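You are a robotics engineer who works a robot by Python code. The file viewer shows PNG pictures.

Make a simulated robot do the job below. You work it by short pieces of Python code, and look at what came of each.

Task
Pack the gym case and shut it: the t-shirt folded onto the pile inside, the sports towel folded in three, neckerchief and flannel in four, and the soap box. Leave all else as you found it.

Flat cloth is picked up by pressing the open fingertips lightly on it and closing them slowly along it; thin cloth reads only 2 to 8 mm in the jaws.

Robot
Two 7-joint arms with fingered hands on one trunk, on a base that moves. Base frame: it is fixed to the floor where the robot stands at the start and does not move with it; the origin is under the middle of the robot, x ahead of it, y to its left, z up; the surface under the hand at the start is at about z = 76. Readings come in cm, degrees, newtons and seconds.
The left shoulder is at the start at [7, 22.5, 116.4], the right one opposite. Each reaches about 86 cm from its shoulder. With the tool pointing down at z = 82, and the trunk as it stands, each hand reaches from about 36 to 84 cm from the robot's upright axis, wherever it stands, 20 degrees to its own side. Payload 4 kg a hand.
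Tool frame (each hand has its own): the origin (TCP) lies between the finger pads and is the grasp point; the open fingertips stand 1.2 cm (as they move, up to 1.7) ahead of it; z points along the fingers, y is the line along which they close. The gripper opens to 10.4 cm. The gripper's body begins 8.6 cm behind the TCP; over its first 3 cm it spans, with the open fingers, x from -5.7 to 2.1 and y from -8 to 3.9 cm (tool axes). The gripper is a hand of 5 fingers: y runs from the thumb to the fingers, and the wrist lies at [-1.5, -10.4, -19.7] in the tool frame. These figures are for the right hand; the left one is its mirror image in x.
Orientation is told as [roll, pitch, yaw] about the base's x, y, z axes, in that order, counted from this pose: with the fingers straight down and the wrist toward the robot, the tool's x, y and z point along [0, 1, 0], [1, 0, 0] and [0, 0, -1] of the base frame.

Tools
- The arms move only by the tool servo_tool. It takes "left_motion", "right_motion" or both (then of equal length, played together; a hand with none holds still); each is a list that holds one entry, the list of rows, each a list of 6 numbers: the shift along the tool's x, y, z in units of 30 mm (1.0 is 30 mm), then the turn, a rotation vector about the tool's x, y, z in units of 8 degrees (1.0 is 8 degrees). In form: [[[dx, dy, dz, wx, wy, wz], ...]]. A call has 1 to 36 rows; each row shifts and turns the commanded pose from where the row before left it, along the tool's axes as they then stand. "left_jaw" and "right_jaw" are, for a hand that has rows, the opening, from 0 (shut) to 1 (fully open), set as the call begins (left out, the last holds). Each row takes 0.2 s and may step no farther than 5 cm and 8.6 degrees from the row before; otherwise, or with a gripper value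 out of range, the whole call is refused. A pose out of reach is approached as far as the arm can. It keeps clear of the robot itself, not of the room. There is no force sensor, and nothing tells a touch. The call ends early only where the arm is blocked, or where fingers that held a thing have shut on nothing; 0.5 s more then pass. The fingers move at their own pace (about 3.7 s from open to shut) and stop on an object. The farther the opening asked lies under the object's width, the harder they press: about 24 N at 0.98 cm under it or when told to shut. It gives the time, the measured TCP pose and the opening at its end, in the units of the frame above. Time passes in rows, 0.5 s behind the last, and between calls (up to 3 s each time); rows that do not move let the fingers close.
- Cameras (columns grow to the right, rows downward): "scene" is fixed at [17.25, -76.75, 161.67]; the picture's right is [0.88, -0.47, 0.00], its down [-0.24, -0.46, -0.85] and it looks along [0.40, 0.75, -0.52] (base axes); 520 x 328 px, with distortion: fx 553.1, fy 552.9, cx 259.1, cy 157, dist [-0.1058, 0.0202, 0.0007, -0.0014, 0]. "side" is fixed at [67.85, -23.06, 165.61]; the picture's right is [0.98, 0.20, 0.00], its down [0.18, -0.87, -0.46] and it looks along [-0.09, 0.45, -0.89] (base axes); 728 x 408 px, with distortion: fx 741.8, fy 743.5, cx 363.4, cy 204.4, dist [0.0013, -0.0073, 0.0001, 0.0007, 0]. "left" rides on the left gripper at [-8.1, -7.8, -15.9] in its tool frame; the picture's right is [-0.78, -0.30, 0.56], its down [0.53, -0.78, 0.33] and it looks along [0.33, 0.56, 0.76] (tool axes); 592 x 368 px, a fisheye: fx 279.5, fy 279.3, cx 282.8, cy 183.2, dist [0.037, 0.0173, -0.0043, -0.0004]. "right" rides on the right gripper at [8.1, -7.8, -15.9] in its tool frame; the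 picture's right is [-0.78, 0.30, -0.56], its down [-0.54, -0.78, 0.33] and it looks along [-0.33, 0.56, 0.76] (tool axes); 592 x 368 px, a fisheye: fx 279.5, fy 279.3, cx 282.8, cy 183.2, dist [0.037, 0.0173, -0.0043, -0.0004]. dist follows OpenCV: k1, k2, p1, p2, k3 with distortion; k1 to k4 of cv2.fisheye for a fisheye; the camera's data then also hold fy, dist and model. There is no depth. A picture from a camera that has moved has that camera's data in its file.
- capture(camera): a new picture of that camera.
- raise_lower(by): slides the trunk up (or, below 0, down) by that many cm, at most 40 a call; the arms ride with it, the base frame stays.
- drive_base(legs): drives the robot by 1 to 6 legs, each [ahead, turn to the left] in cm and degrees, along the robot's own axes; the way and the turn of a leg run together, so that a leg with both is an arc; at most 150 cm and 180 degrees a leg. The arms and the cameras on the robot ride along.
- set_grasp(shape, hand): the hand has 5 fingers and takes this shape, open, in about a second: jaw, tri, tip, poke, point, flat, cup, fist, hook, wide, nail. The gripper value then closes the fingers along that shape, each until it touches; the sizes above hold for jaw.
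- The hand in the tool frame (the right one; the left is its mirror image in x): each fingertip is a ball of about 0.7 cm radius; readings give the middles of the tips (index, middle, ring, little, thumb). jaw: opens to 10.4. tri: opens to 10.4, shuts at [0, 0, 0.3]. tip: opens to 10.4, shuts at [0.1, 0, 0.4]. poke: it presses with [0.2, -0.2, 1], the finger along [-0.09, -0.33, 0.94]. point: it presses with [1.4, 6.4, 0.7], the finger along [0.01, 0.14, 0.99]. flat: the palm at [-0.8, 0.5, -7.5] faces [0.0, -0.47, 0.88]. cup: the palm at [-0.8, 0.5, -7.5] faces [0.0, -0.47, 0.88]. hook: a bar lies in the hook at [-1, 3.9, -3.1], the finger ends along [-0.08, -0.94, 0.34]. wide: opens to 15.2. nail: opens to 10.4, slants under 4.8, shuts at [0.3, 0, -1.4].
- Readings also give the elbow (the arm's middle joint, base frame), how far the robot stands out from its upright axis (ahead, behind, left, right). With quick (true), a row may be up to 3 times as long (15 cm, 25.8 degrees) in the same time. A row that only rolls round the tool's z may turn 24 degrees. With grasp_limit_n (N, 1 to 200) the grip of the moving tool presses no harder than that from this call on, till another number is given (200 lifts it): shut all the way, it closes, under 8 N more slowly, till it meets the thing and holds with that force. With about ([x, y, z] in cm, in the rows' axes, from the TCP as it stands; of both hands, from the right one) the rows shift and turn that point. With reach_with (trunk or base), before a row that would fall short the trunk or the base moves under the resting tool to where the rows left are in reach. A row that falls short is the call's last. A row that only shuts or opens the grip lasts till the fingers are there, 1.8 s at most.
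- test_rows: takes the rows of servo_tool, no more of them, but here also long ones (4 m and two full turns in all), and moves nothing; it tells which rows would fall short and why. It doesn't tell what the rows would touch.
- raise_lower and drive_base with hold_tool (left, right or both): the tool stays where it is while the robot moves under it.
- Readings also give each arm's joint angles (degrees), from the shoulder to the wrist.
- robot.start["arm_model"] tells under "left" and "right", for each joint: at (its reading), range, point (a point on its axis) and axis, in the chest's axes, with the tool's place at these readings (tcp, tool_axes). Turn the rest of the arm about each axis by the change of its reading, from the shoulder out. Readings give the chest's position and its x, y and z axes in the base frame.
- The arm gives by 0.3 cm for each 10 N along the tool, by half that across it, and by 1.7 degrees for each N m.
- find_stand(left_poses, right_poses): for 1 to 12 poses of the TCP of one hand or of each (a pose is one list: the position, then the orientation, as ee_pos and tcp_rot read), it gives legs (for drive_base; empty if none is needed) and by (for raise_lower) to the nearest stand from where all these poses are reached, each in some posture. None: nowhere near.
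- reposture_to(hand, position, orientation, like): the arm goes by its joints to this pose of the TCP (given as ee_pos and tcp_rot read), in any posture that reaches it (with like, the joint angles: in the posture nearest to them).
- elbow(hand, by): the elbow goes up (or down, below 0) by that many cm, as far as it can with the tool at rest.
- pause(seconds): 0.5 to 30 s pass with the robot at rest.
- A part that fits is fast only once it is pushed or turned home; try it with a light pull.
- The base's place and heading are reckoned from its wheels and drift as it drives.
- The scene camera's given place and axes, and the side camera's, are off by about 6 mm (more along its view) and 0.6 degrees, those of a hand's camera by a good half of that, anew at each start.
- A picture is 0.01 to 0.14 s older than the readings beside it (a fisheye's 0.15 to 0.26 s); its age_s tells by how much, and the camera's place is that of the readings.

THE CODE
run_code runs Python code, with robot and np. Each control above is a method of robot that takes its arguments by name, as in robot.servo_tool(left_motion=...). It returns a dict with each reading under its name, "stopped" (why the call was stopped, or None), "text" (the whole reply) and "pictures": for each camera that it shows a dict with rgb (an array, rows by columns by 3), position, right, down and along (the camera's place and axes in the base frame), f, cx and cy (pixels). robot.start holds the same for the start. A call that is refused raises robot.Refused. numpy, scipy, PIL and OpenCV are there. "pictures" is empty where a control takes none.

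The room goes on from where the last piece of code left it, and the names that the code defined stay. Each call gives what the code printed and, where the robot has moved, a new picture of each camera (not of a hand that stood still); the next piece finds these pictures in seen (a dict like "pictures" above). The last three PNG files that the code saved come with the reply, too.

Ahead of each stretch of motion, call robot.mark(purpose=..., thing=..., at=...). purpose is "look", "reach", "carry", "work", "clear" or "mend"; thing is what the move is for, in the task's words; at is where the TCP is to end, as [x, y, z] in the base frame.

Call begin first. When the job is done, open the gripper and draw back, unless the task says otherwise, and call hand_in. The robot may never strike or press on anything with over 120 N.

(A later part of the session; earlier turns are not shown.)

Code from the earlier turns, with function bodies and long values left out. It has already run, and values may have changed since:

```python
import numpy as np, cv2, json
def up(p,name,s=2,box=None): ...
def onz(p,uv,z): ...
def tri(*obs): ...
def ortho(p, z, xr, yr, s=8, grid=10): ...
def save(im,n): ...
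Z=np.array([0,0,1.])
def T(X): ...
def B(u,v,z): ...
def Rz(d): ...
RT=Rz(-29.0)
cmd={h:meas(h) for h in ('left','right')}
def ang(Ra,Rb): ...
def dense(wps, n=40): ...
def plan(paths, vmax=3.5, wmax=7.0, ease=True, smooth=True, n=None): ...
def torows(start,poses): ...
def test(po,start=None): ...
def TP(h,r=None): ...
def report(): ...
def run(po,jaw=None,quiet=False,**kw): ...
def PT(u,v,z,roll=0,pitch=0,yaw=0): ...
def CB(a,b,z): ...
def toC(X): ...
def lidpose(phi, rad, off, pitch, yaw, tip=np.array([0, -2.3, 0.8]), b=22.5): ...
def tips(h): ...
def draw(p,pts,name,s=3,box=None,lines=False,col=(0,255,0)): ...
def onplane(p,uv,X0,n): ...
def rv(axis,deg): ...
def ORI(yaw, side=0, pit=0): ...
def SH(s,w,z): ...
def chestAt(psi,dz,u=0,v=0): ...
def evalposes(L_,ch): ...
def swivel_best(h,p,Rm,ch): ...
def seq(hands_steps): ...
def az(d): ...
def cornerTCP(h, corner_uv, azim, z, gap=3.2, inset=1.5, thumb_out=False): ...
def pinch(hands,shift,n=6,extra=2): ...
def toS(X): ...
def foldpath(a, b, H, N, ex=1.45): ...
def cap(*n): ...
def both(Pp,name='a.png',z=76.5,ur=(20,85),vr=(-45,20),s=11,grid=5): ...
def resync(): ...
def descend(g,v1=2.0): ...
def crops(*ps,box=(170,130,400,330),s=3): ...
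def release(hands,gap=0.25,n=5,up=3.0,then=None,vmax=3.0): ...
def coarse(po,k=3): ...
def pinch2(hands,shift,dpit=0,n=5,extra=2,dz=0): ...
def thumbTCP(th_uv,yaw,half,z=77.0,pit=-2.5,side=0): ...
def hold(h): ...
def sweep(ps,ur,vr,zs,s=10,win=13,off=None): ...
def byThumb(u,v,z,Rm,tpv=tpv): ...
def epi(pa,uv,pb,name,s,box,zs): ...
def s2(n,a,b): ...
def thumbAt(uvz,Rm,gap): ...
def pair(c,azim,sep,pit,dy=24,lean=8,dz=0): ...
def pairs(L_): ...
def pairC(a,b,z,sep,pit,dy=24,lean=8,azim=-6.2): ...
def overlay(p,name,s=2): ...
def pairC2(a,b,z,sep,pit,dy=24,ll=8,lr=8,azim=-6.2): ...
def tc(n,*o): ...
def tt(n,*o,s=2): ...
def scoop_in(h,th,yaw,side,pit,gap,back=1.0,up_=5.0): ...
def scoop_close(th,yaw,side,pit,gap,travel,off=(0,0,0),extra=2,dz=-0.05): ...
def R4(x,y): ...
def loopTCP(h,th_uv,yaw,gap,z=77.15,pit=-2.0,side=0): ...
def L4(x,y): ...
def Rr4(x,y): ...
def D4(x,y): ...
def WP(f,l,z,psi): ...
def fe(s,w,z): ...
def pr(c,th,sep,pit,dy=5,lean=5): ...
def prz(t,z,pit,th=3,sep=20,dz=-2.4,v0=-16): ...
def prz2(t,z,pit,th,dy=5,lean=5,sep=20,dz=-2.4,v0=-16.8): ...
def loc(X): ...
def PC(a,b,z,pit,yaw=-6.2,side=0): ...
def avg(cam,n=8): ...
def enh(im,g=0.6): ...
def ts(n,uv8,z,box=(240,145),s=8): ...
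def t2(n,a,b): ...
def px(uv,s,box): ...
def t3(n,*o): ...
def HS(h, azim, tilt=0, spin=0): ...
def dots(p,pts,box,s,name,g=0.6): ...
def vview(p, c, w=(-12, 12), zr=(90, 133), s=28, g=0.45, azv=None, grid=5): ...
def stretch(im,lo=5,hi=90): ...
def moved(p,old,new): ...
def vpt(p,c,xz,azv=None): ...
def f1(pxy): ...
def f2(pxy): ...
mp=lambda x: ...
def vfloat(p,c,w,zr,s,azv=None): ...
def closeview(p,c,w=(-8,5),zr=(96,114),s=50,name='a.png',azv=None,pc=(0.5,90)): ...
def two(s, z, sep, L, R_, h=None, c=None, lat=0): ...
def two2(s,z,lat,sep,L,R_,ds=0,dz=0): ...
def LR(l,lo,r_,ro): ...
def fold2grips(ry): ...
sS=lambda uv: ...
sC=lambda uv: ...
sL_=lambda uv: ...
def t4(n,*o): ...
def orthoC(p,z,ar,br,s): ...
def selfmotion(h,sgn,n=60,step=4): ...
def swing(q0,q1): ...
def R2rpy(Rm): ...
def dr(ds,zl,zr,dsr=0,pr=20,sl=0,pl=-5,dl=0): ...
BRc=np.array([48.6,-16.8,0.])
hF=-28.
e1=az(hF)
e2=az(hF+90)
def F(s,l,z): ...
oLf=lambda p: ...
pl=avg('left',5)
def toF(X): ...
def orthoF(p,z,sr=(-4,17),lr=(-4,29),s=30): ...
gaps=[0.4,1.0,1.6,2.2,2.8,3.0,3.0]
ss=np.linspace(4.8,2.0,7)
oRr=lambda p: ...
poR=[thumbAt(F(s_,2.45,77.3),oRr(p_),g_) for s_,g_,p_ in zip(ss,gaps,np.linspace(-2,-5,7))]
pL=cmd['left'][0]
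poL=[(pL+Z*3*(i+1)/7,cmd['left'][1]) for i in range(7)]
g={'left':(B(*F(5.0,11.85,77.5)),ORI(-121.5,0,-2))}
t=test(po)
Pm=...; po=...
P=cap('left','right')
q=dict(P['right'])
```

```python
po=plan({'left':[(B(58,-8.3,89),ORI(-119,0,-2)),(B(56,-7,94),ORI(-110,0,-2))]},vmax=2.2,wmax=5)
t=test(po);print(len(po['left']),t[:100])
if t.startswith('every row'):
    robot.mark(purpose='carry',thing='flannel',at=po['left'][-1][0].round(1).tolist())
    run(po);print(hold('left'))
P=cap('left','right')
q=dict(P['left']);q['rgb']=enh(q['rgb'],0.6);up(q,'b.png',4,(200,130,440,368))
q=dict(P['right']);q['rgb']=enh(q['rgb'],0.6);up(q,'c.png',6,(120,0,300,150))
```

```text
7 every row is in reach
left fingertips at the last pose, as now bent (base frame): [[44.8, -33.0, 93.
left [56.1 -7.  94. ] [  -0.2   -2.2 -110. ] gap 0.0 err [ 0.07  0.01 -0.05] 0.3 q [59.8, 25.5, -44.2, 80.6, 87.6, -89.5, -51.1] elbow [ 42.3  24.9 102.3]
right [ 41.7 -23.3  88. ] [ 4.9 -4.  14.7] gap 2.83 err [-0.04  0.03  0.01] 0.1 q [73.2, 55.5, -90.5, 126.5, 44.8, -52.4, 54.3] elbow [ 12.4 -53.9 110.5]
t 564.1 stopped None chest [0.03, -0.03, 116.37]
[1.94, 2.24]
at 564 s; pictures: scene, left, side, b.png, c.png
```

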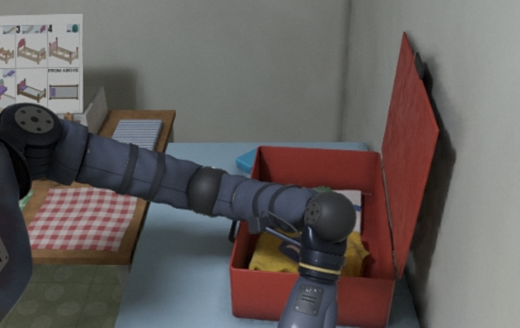

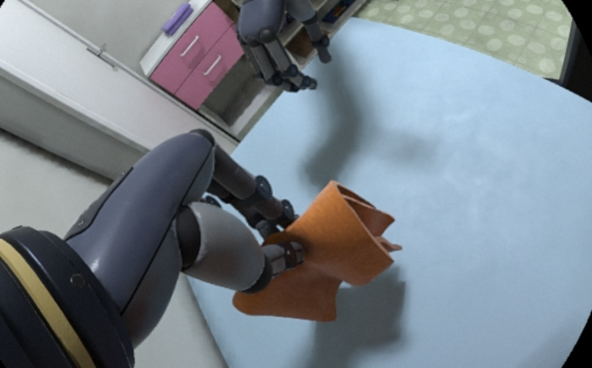

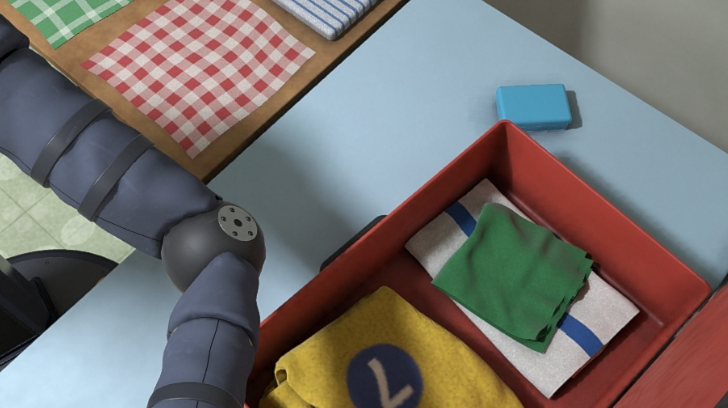

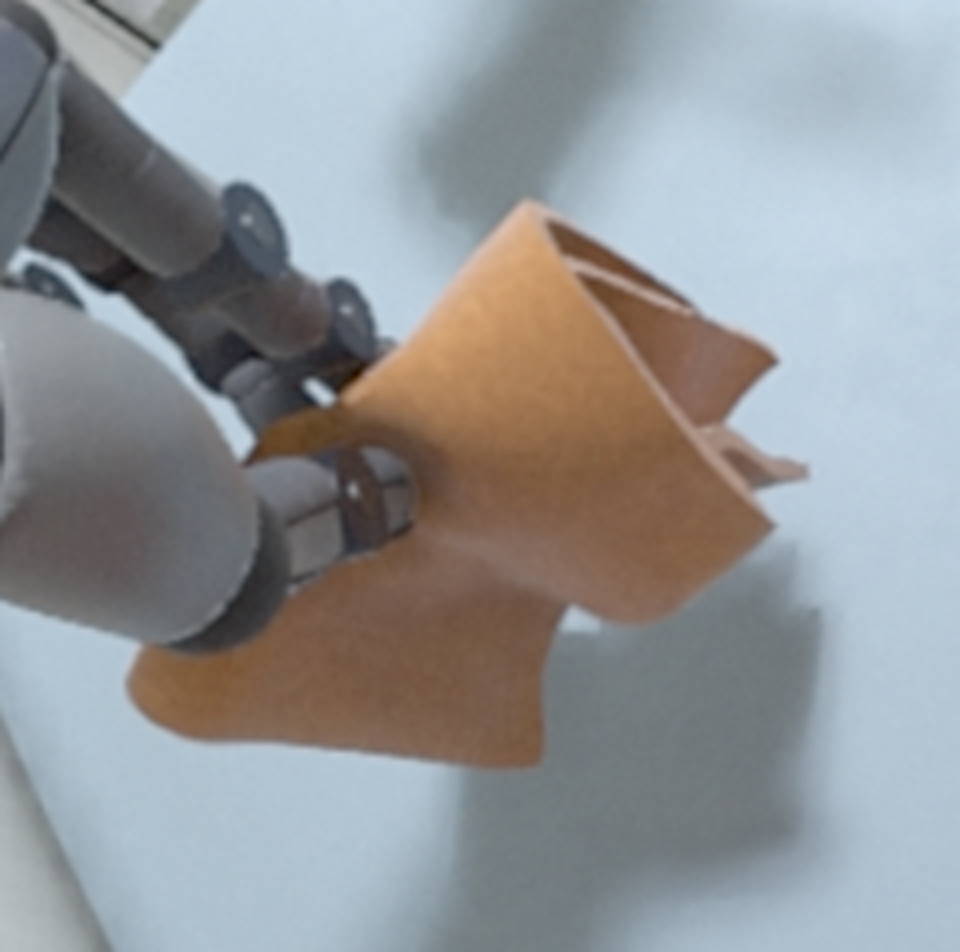

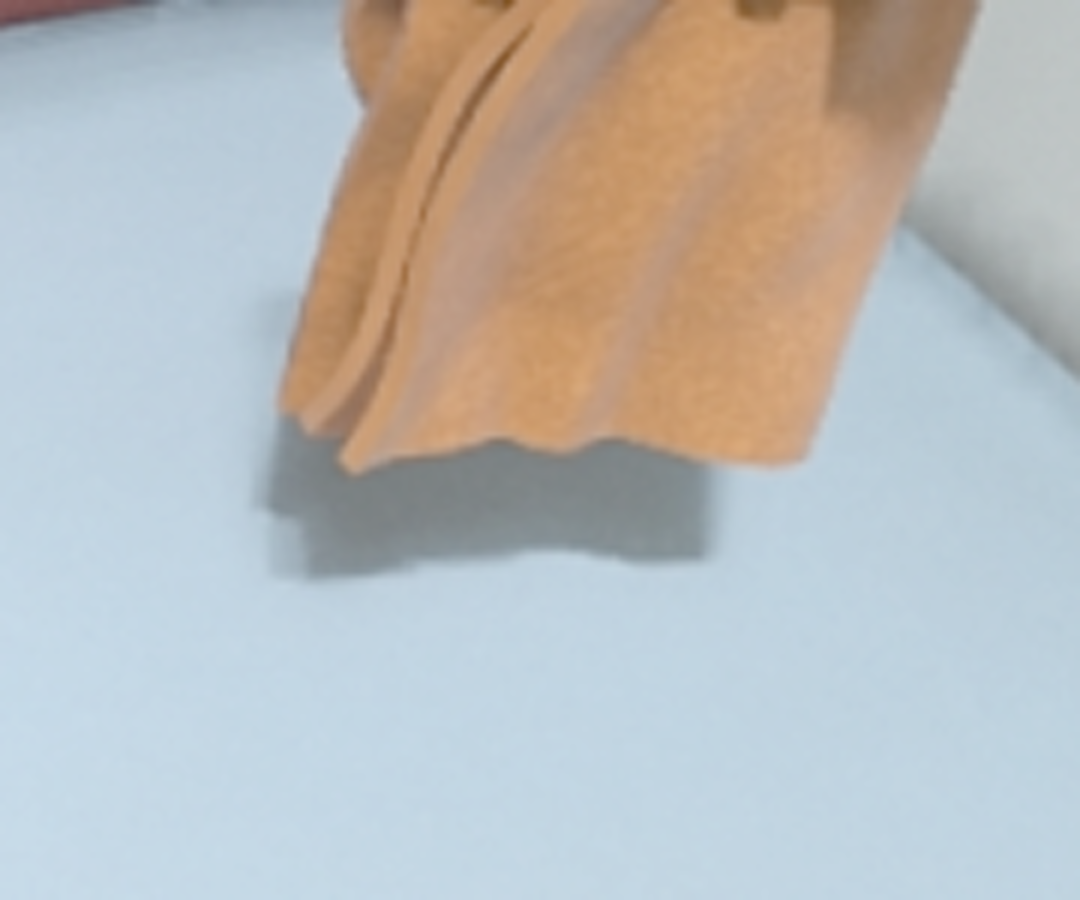

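```python
L,R_=P['left'],P['right']
lp=lambda x,y:(x/4+200-0.375,y/4+130-0.375)
rp=lambda x,y:(x/6+120-0.42,y/6-0.42)
for n,a,b in [('outerT',(775,525),(365,100)),('innerT',(805,470),(282,410)),('innerF',(775,360),(305,430)),('outerF',(775,360),(350,470)),('outerT2',(775,525),(282,410))]:
    tt(n,(L,lp(*a)),(R_,rp(*b)),s=1)
pl=avg('left',3);pr=avg('right',3)
q=dict(pl);q['rgb']=enh(q['rgb'],0.6);up(q,'b.png',8,(300,170,420,330))
q=dict(pr);q['rgb']=enh(q['rgb'],0.6);up(q,'c.png',10,(150,0,240,90))
print(hold('left'))
```

```text
outerT [52.9 -2.1 87.4] [0.1, 0.1]
innerT [51.6 -3.8 81.7] [0.11, 0.11]
innerF [50.  -5.6 83.5] [0.17, 0.17]
outerF [50.3 -6.2 82.9] [0.24, 0.24]
outerT2 [52.8 -3.3 80.8] [0.54, 0.54]
[1.94, 2.24]
at 564 s; pictures: b.png, c.png
```

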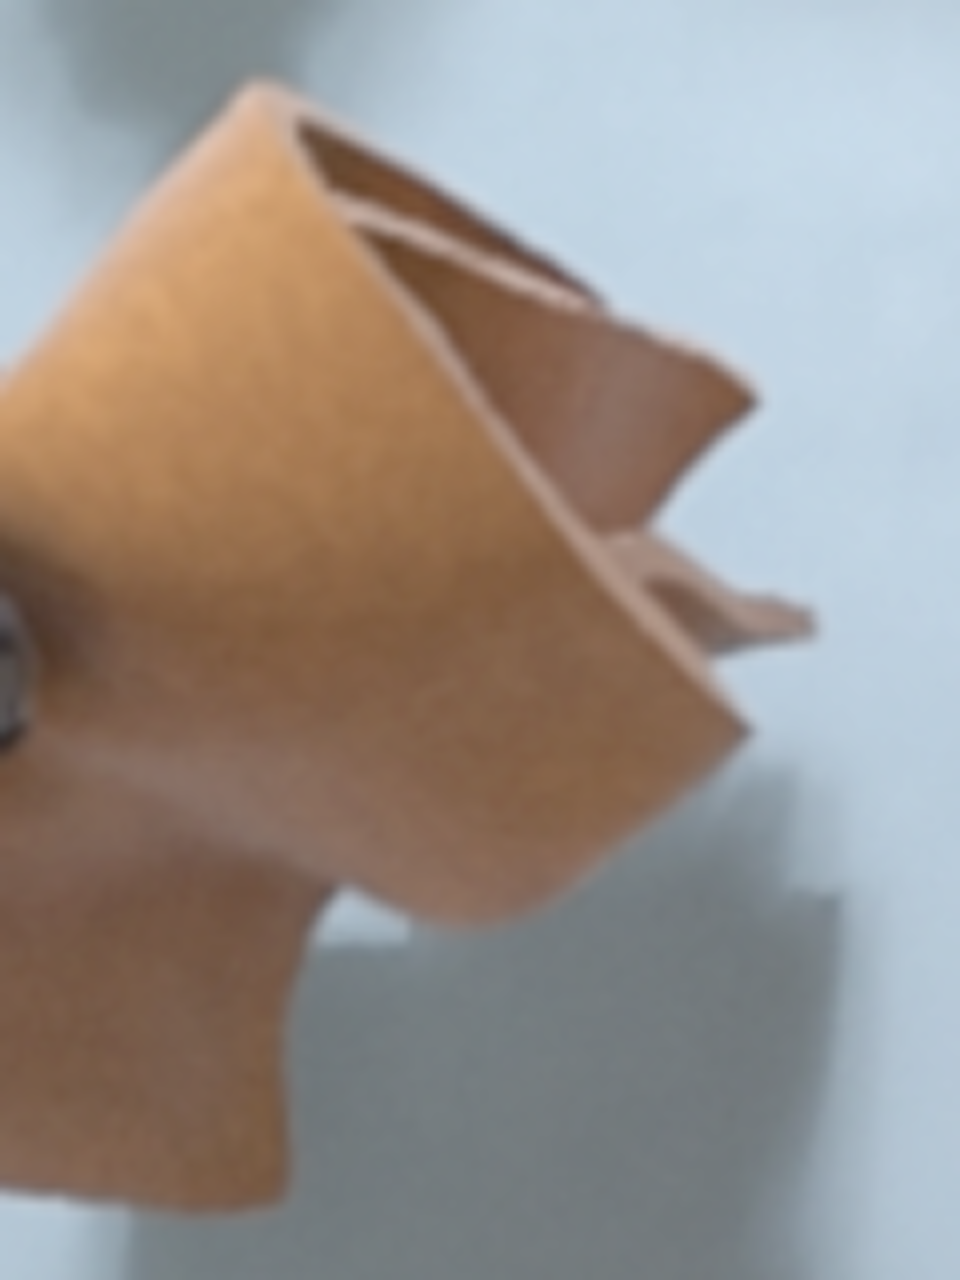

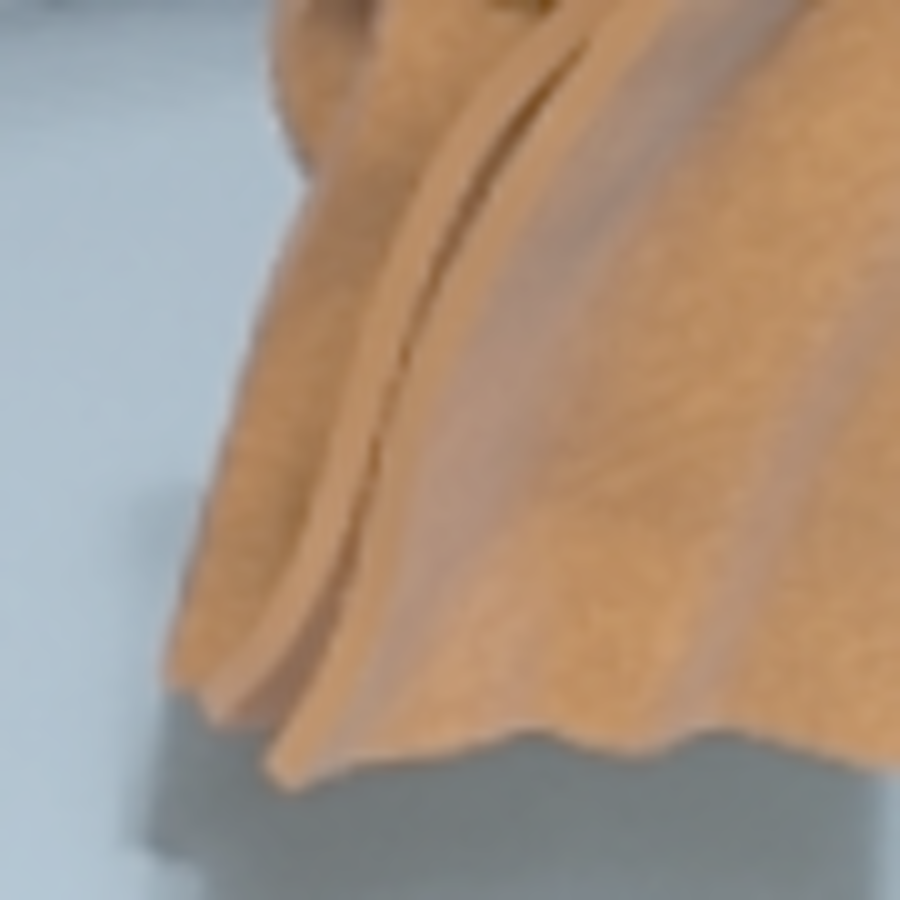

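```python
wp=[(B(55,-3,104),ORI(-88,0,-6)),(B(58,18,108),ORI(-50,0,-14)),PC(17,29,105,-20,-14),PC(21.3,35,97,-22)]
po=plan({'left':wp},vmax=3.6,wmax=6)
t=test(po);print(len(po['left']),t[:300])
if t.startswith('every row'):
    robot.mark(purpose='carry',thing='flannel',at=po['left'][-1][0].round(1).tolist())
    run(po);print(hold('left'))
robot.pause(seconds=0.5) if False else None
P={k:avg(k,3) for k in ('left','side','scene')}
q=dict(P['left']);q['rgb']=enh(q['rgb'],0.6);up(q,'a.png',4,(200,130,440,368))
q=dict(P['scene']);q['rgb']=enh(q['rgb'],0.6);up(q,'b.png',8,(260,130,380,240))
q=dict(P['side']);q['rgb']=enh(q['rgb'],0.6);up(q,'c.png',5,(440,130,660,370))
```

```text
25 every row is in reach
left fingertips at the last pose, as now bent (base frame): [[86.1, 9.5, 96.7], [87.2, 10.9, 96.8], [87.8, 12.6, 97.0], [88.3, 14.1, 98.1], [85.0, 11.1, 96.1]]
left [70.3 50.8 96.9] [  0.  -22.   -6.4] gap 0.0 err [ 0.01  0.03 -0.12] 0.2 q [7.8, 62.7, 22.8, 74.2, 71.5, -52.4, -20.1] elbow [ 24.4  47.3 102.4]
right [ 41.7 -23.3  88. ] [ 4.9 -4.  14.7] gap 2.83 err [-0.02  0.04  0.  ] 0.1 q [73.1, 55.5, -90.6, 126.5, 44.7, -52.4, 54.4] elbow [ 12.4 -53.9 110.5]
t 569.7 stopped None chest [0.06, -0.03, 116.42]
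[1.97, 2.01]
at 570 s; pictures: scene, left, side, a.png, b.png, c.png
```

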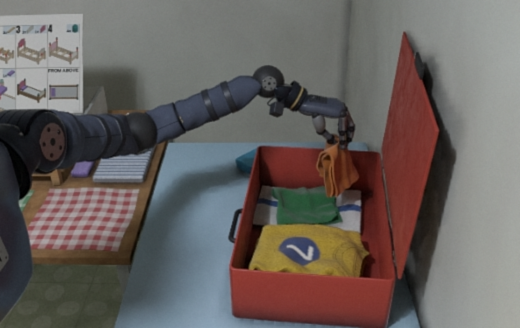

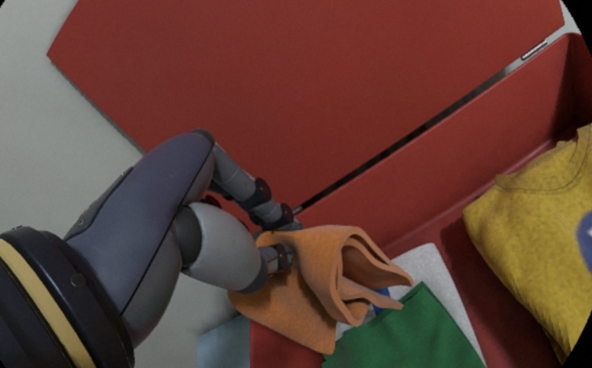

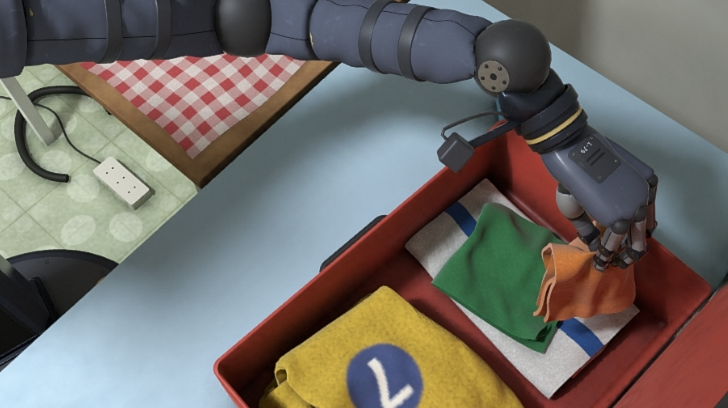

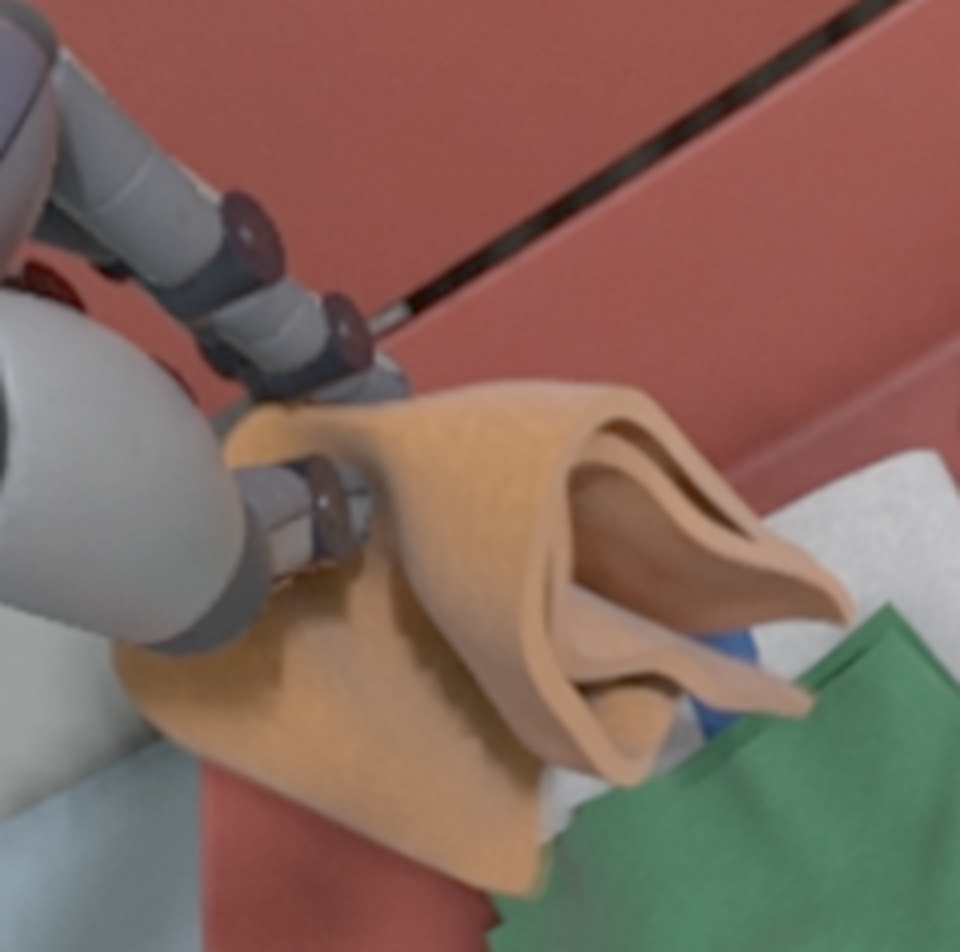

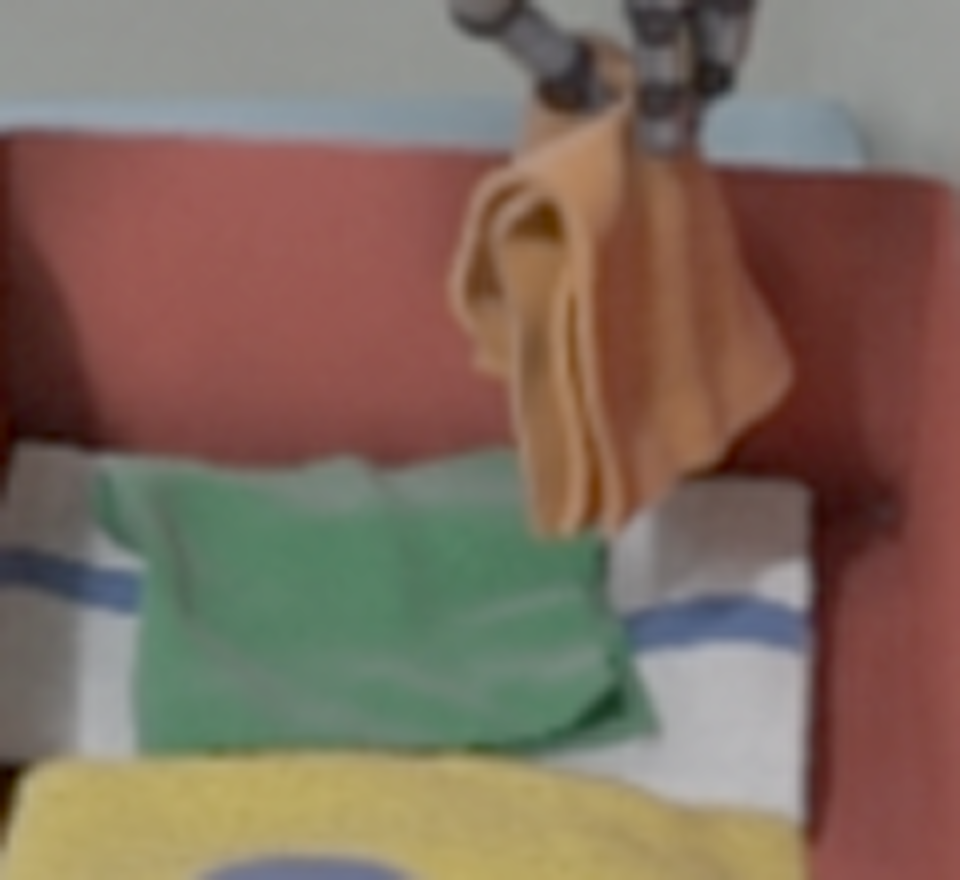

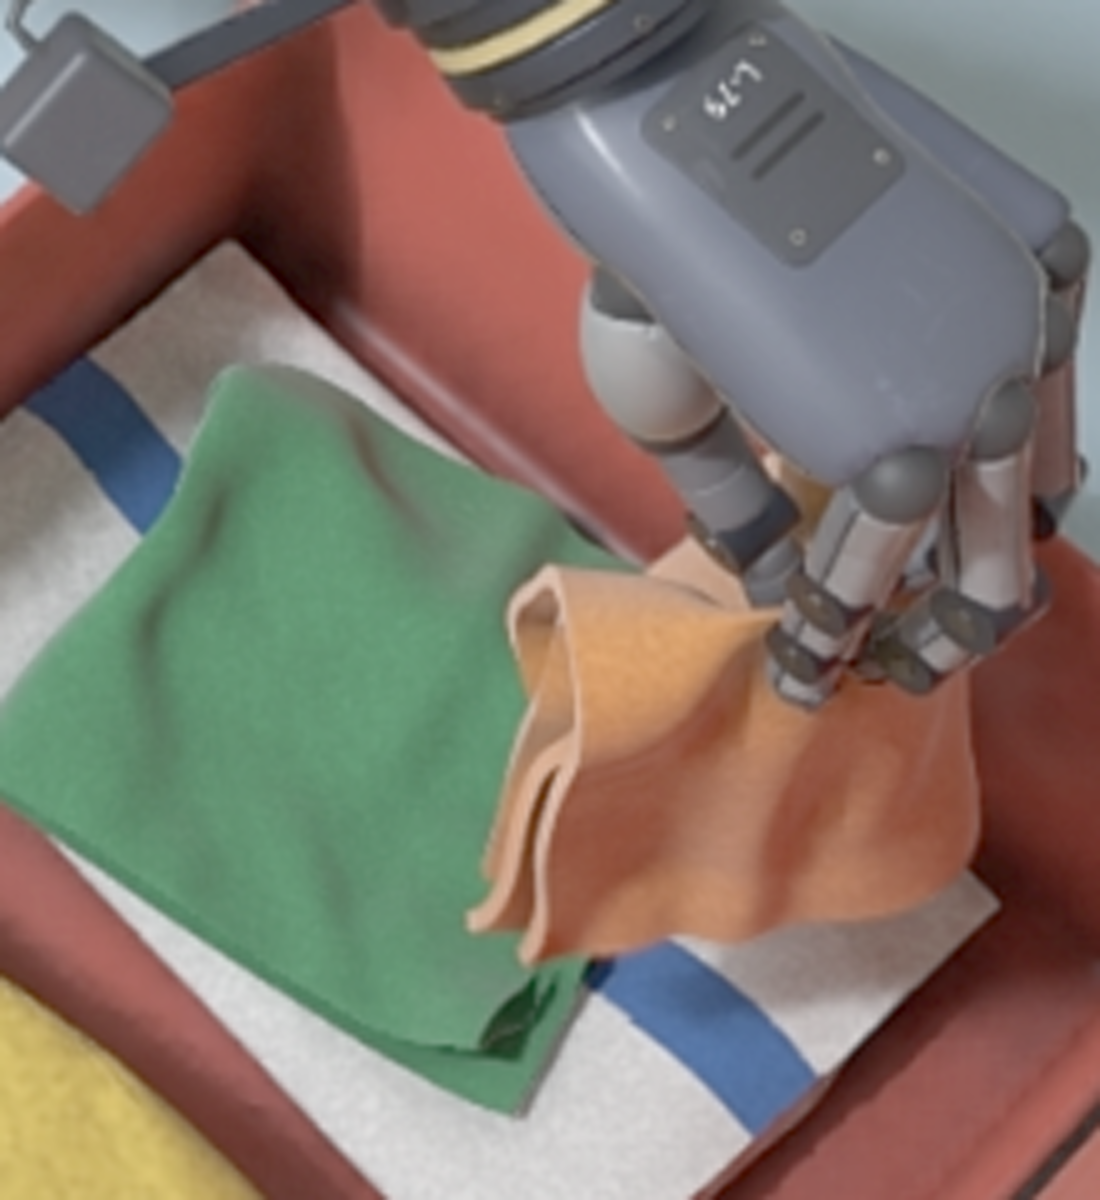

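```python
L,S,C=P['left'],P['side'],P['scene']
sp=lambda x,y:(x/5+440-0.4,y/5+130-0.4)
cp_=lambda x,y:(x/8+260-0.44,y/8+130-0.44)
def t3(n,*o):
    X,e=tri(*o);print(n,np.round(toC(X),1),e)
t3('innerT L+C',(L,lp(808,708)),(C,cp_(540,535)))
t3('innerT L+S',(L,lp(808,708)),(S,sp(485,880)))
t3('innerF L+S',(L,lp(850,620)),(S,sp(470,925)))
t3('innerF L+C',(L,lp(850,620)),(C,cp_(572,535)))
t3('outerF S+C',(S,sp(530,965)),(C,cp_(610,535)))
t3('ridge L+S',(L,lp(615,395)),(S,sp(552,570)))
t3('ridge L+C',(L,lp(615,395)),(C,cp_(540,175)))
t3('tuck L+C',(L,lp(630,778)),(C,cp_(480,365)))
t3('foldF S+C',(S,sp(975,860)),(C,cp_(790,380)))
print(np.round(toC(np.array(L['position'])),1))
for z in (85,86,87,88): print(z,np.round(toC(onz(L,lp(535,895),z)),1))
```

```text
innerT L+C [17.8 31.6 86.3] [0.02, 0.02]
innerT L+S [18.  31.5 85.7] [0.19, 0.19]
innerF L+S [18.6 29.7 87.4] [0.17, 0.17]
innerF L+C [18.7 29.9 87.6] [0.06, 0.06]
outerF S+C [19.9 29.7 87.8] [0.14, 0.14]
ridge L+S [ 16.   30.  100.4] [0.69, 0.69]
ridge L+C [16.8 29.8 99.4] [0.28, 0.28]
tuck L+C [15.9 34.  90.7] [0.18, 0.18]
foldF S+C [25.2 38.7 87.7] [0.0, 0.0]
[  8.   26.9 108.7]
85 [16.7 39.3 85. ]
86 [16.4 38.8 86. ]
87 [16.  38.3 87. ]
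88 [15.6 37.7 88. ]
at 570 s; pictures: none, as the robot has not moved
```

```python
wp=[PC(23.2,35,93.2,-20),PC(19,35,91.2,-17),PC(13.5,35,89.6,-13)]
po=plan({'left':wp},vmax=1.5,wmax=5)
t=test(po);print(len(po['left']),t[:300])
if t.startswith('every row'):
    robot.mark(purpose='carry',thing='flannel',at=po['left'][-1][0].round(1).tolist())
    run(po);print(hold('left'))
P={k:avg(k,3) for k in ('left','side','scene')}
q=dict(P['left']);q['rgb']=enh(q['rgb'],0.6);up(q,'a.png',4,(200,130,440,368))
q=dict(P['scene']);q['rgb']=enh(q['rgb'],0.6);up(q,'b.png',8,(250,130,370,240))
q=dict(P['side']);q['rgb']=enh(q['rgb'],0.6);up(q,'c.png',5,(420,130,640,370))
```

```text
12 every row is in reach
left fingertips at the last pose, as now bent (base frame): [[79.5, 14.3, 89.2], [80.9, 15.1, 89.1], [81.5, 17.0, 89.5], [82.0, 18.5, 90.8], [79.2, 16.2, 89.1]]
left [62.5 51.6 89.6] [ -0.1 -13.1  -6.1] gap 0.0 err [ 0.04 -0.    0.02] 0.2 q [-12.2, 57.6, 36.5, 82.8, 69.7, -56.7, -19.0] elbow [18.6 47.7 99.8]
right [ 41.7 -23.3  88. ] [ 4.9 -4.  14.7] gap 2.83 err [-0.05  0.04  0.02] 0.1 q [73.1, 55.5, -90.6, 126.5, 44.7, -52.4, 54.4] elbow [ 12.4 -53.9 110.5]
t 573.2 stopped None chest [0.03, 0.0, 116.42]
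[1.97, 1.99]
at 573 s; pictures: scene, left, side, a.png, b.png, c.png
```

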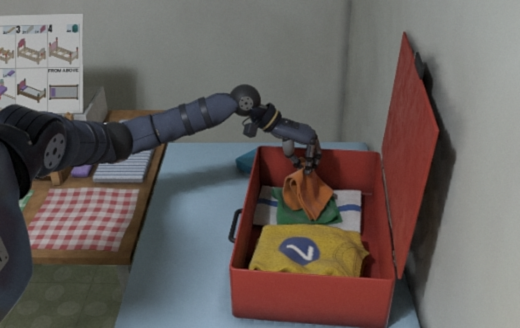

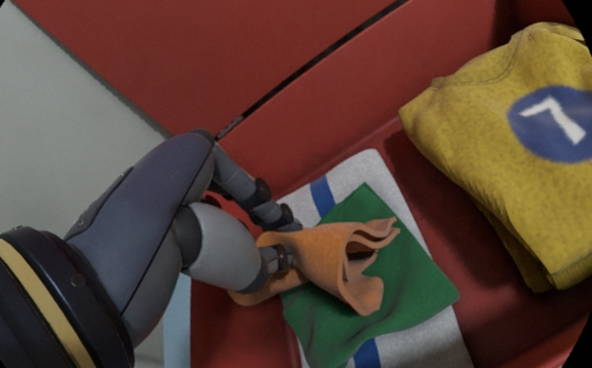

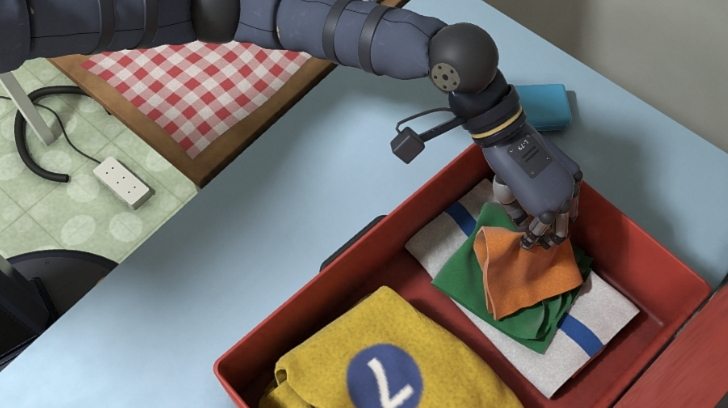

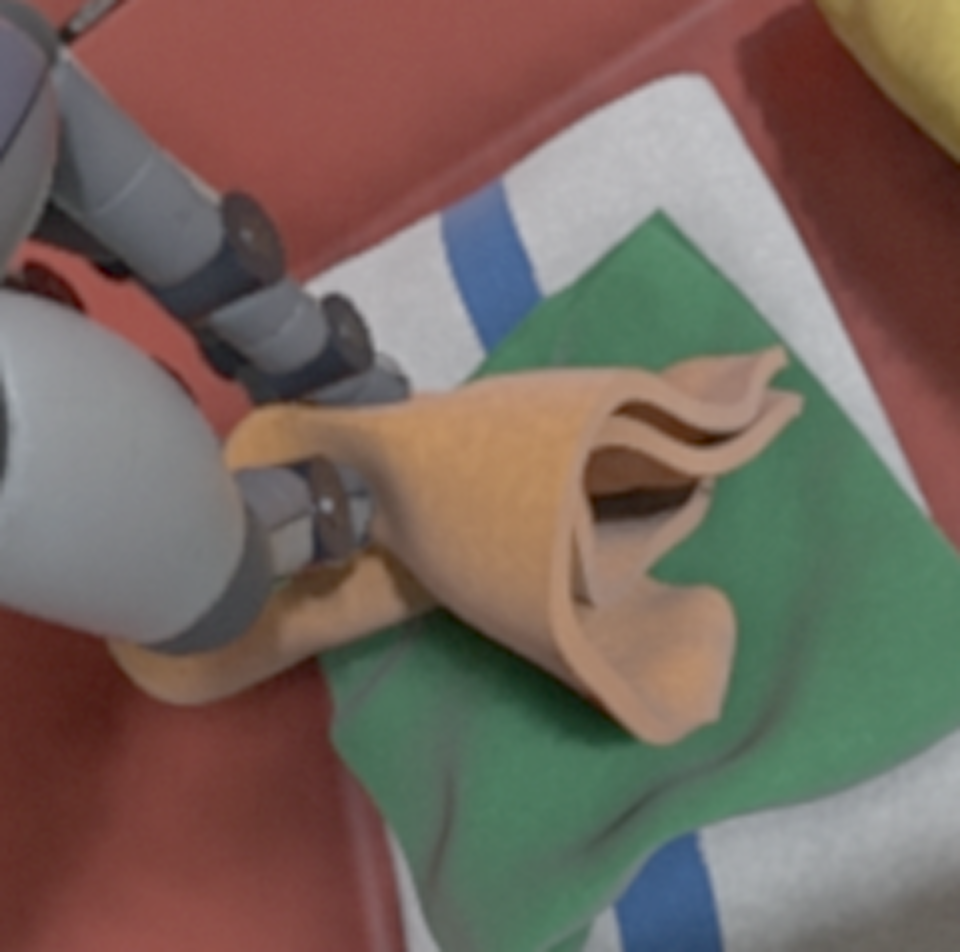

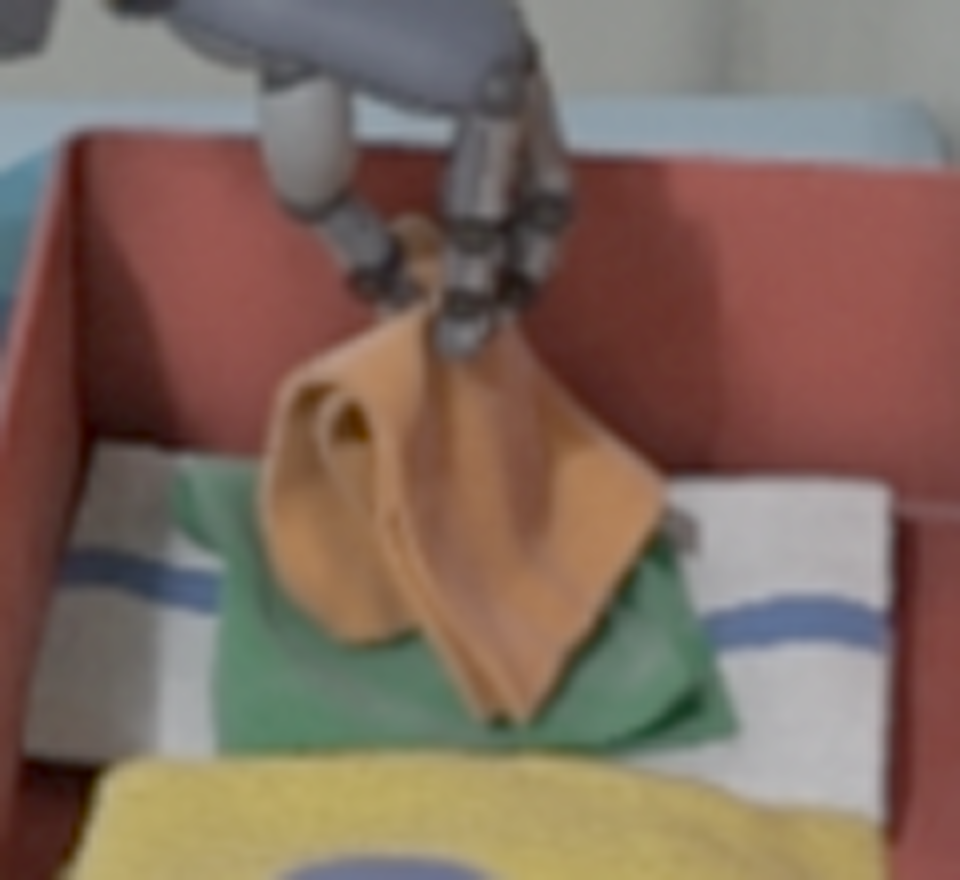

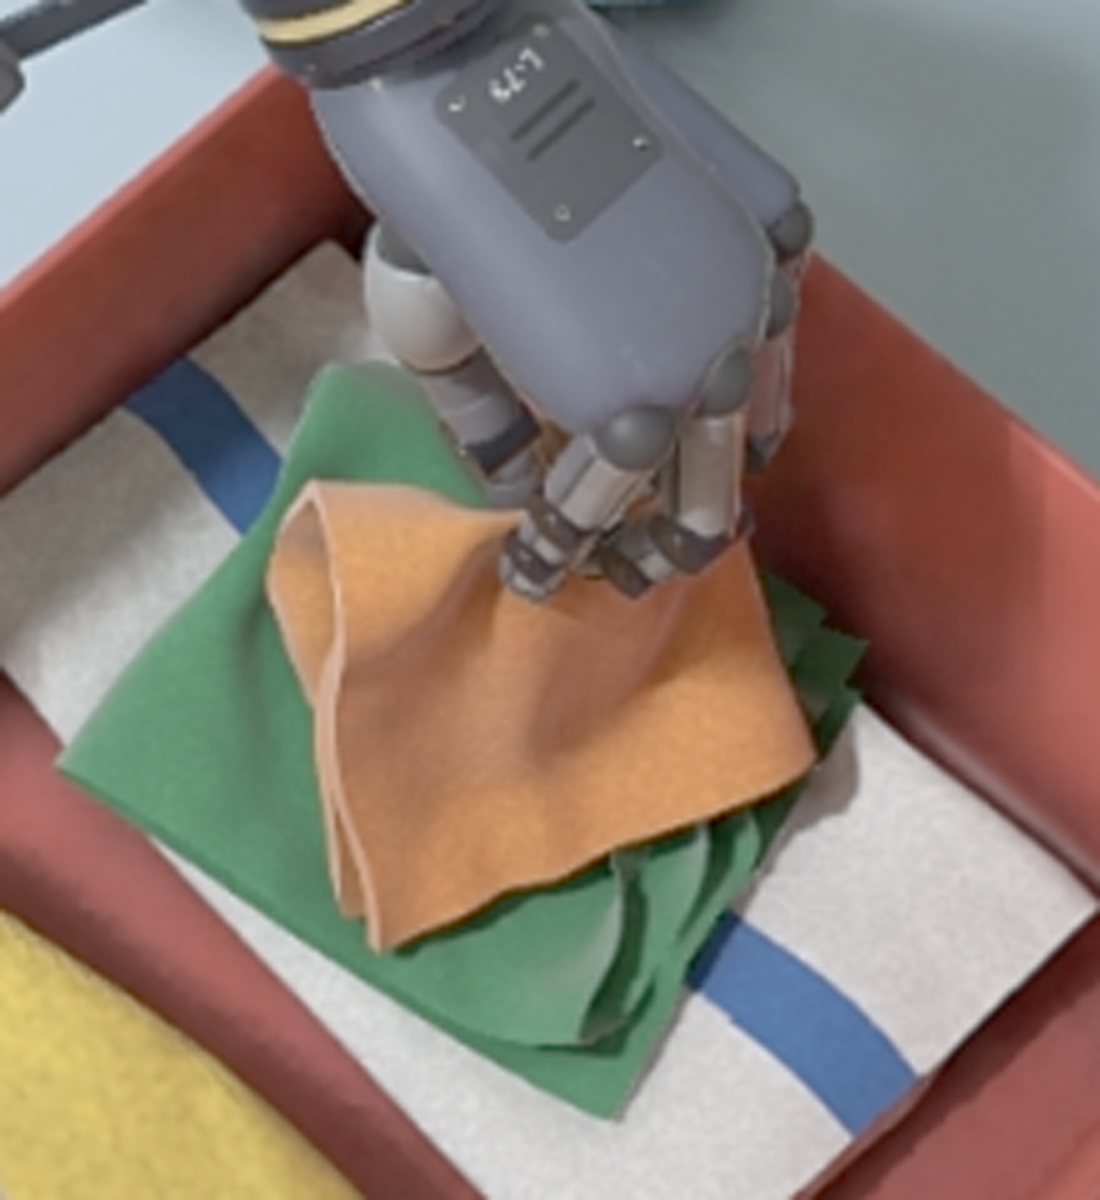

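```python
L,S,C=P['left'],P['side'],P['scene']
sp=lambda x,y:(x/5+420-0.4,y/5+130-0.4)
cp_=lambda x,y:(x/8+250-0.44,y/8+130-0.44)
t3('innerF L+S',(L,lp(800,402)),(S,sp(345,912)))
t3('outerF L+S',(L,lp(782,355)),(S,sp(378,948)))
t3('outerF L+C',(L,lp(782,355)),(C,cp_(520,722)))
t3('ridge L+S',(L,lp(610,380)),(S,sp(315,482)))
t3('ridge L+C',(L,lp(610,380)),(C,cp_(325,378)))
t3('outerT knee L+C',(L,lp(655,738)),(C,cp_(275,560)))
t3('outerT knee L+S',(L,lp(655,738)),(S,sp(268,580)))
t3('outerT low L+C',(L,lp(730,620)),(C,cp_(345,642)))
t3('foldF S+C',(S,sp(815,762)),(C,cp_(665,495)))
for n,uv in (('innerT',(710,485)),('outerT a',(720,715)),('outerT b',(728,600)),('outerT c',(650,580))): print(n,np.round(toC(onz(L,lp(*uv),80.8)),1))
pl=avg('left',6);q=dict(pl);q['rgb']=enh(q['rgb'],0.6);up(q,'a.png',10,(315,205,415,325))
save(enh(orthoC(S,80.5,(-2,32),(20,48),28),0.7),'b.png')
```

```text
innerF L+S [14.1 28.6 81.1] [0.15, 0.15]
outerF L+S [15.3 28.5 81.3] [0.15, 0.15]
outerF L+C [15.3 28.6 81.5] [0.0, 0.0]
ridge L+S [ 8.8 29.8 94.1] [0.52, 0.52]
ridge L+C [ 9.3 29.5 92.7] [0.24, 0.24]
outerT knee L+C [ 7.9 33.5 83.4] [0.36, 0.36]
outerT knee L+S [ 7.7 32.6 84.6] [0.59, 0.59]
outerT low L+C [10.1 31.8 81.7] [0.24, 0.24]
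foldF S+C [19.4 38.8 82.9] [0.07, 0.07]
innerT [13.7 31.4 80.8]
outerT a [ 8.8 33.  80.8]
outerT b [11.1 32.  80.8]
outerT c [12.3 33.5 80.8]
at 573 s; pictures: a.png, b.png
```

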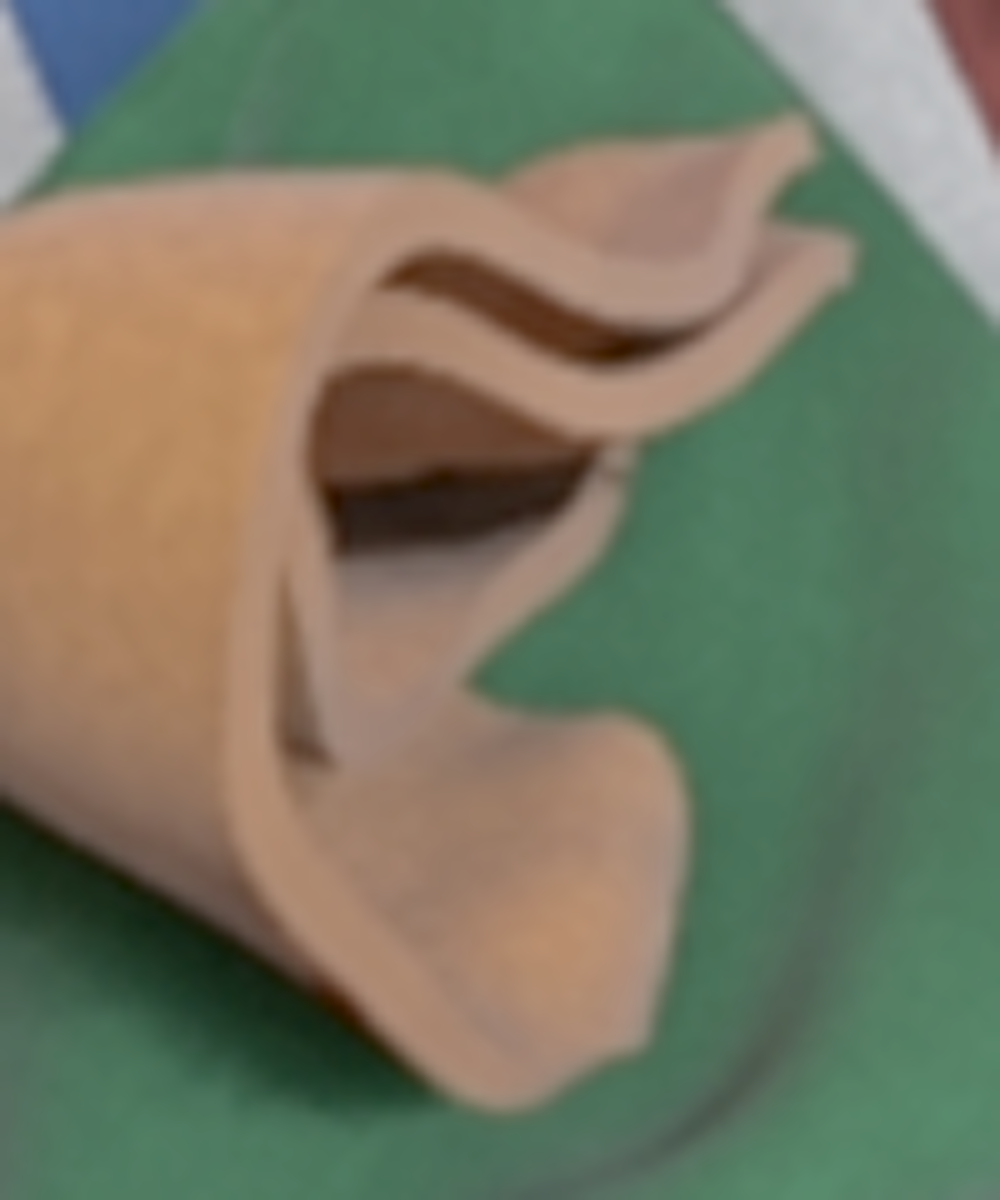

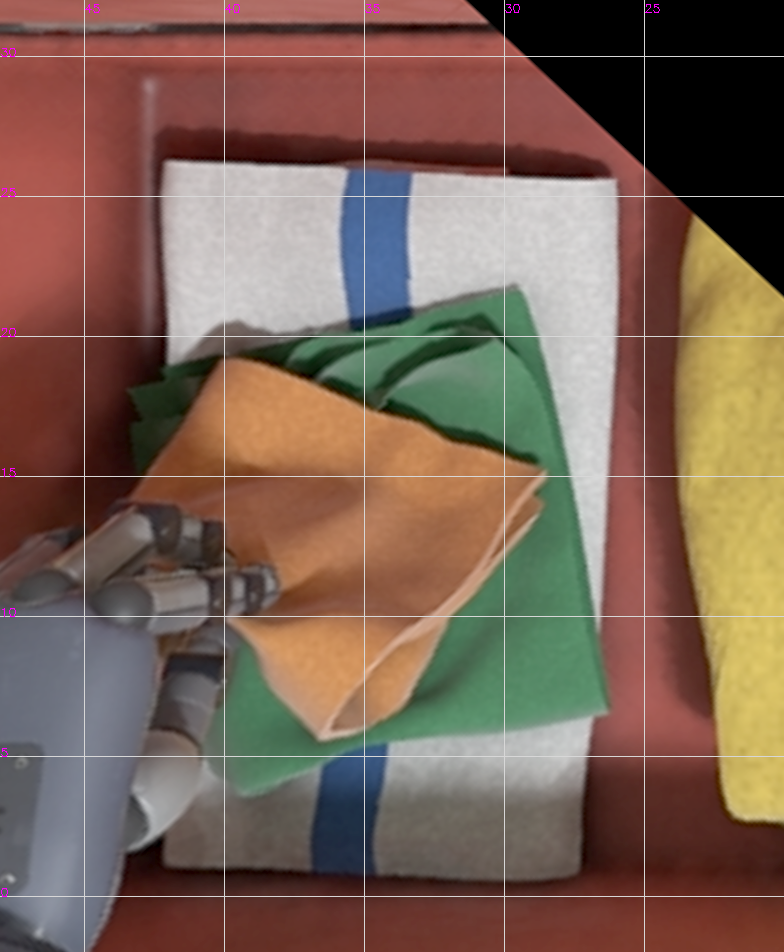

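```python
q=dict(pl);up(q,'a.png',6,(390,10,592,200))
up(S,'b.png',5,(250,275,530,408))
up(C,'c.png',6,(235,210,385,285))
```

```text
at 573 s; pictures: a.png, b.png, c.png
```

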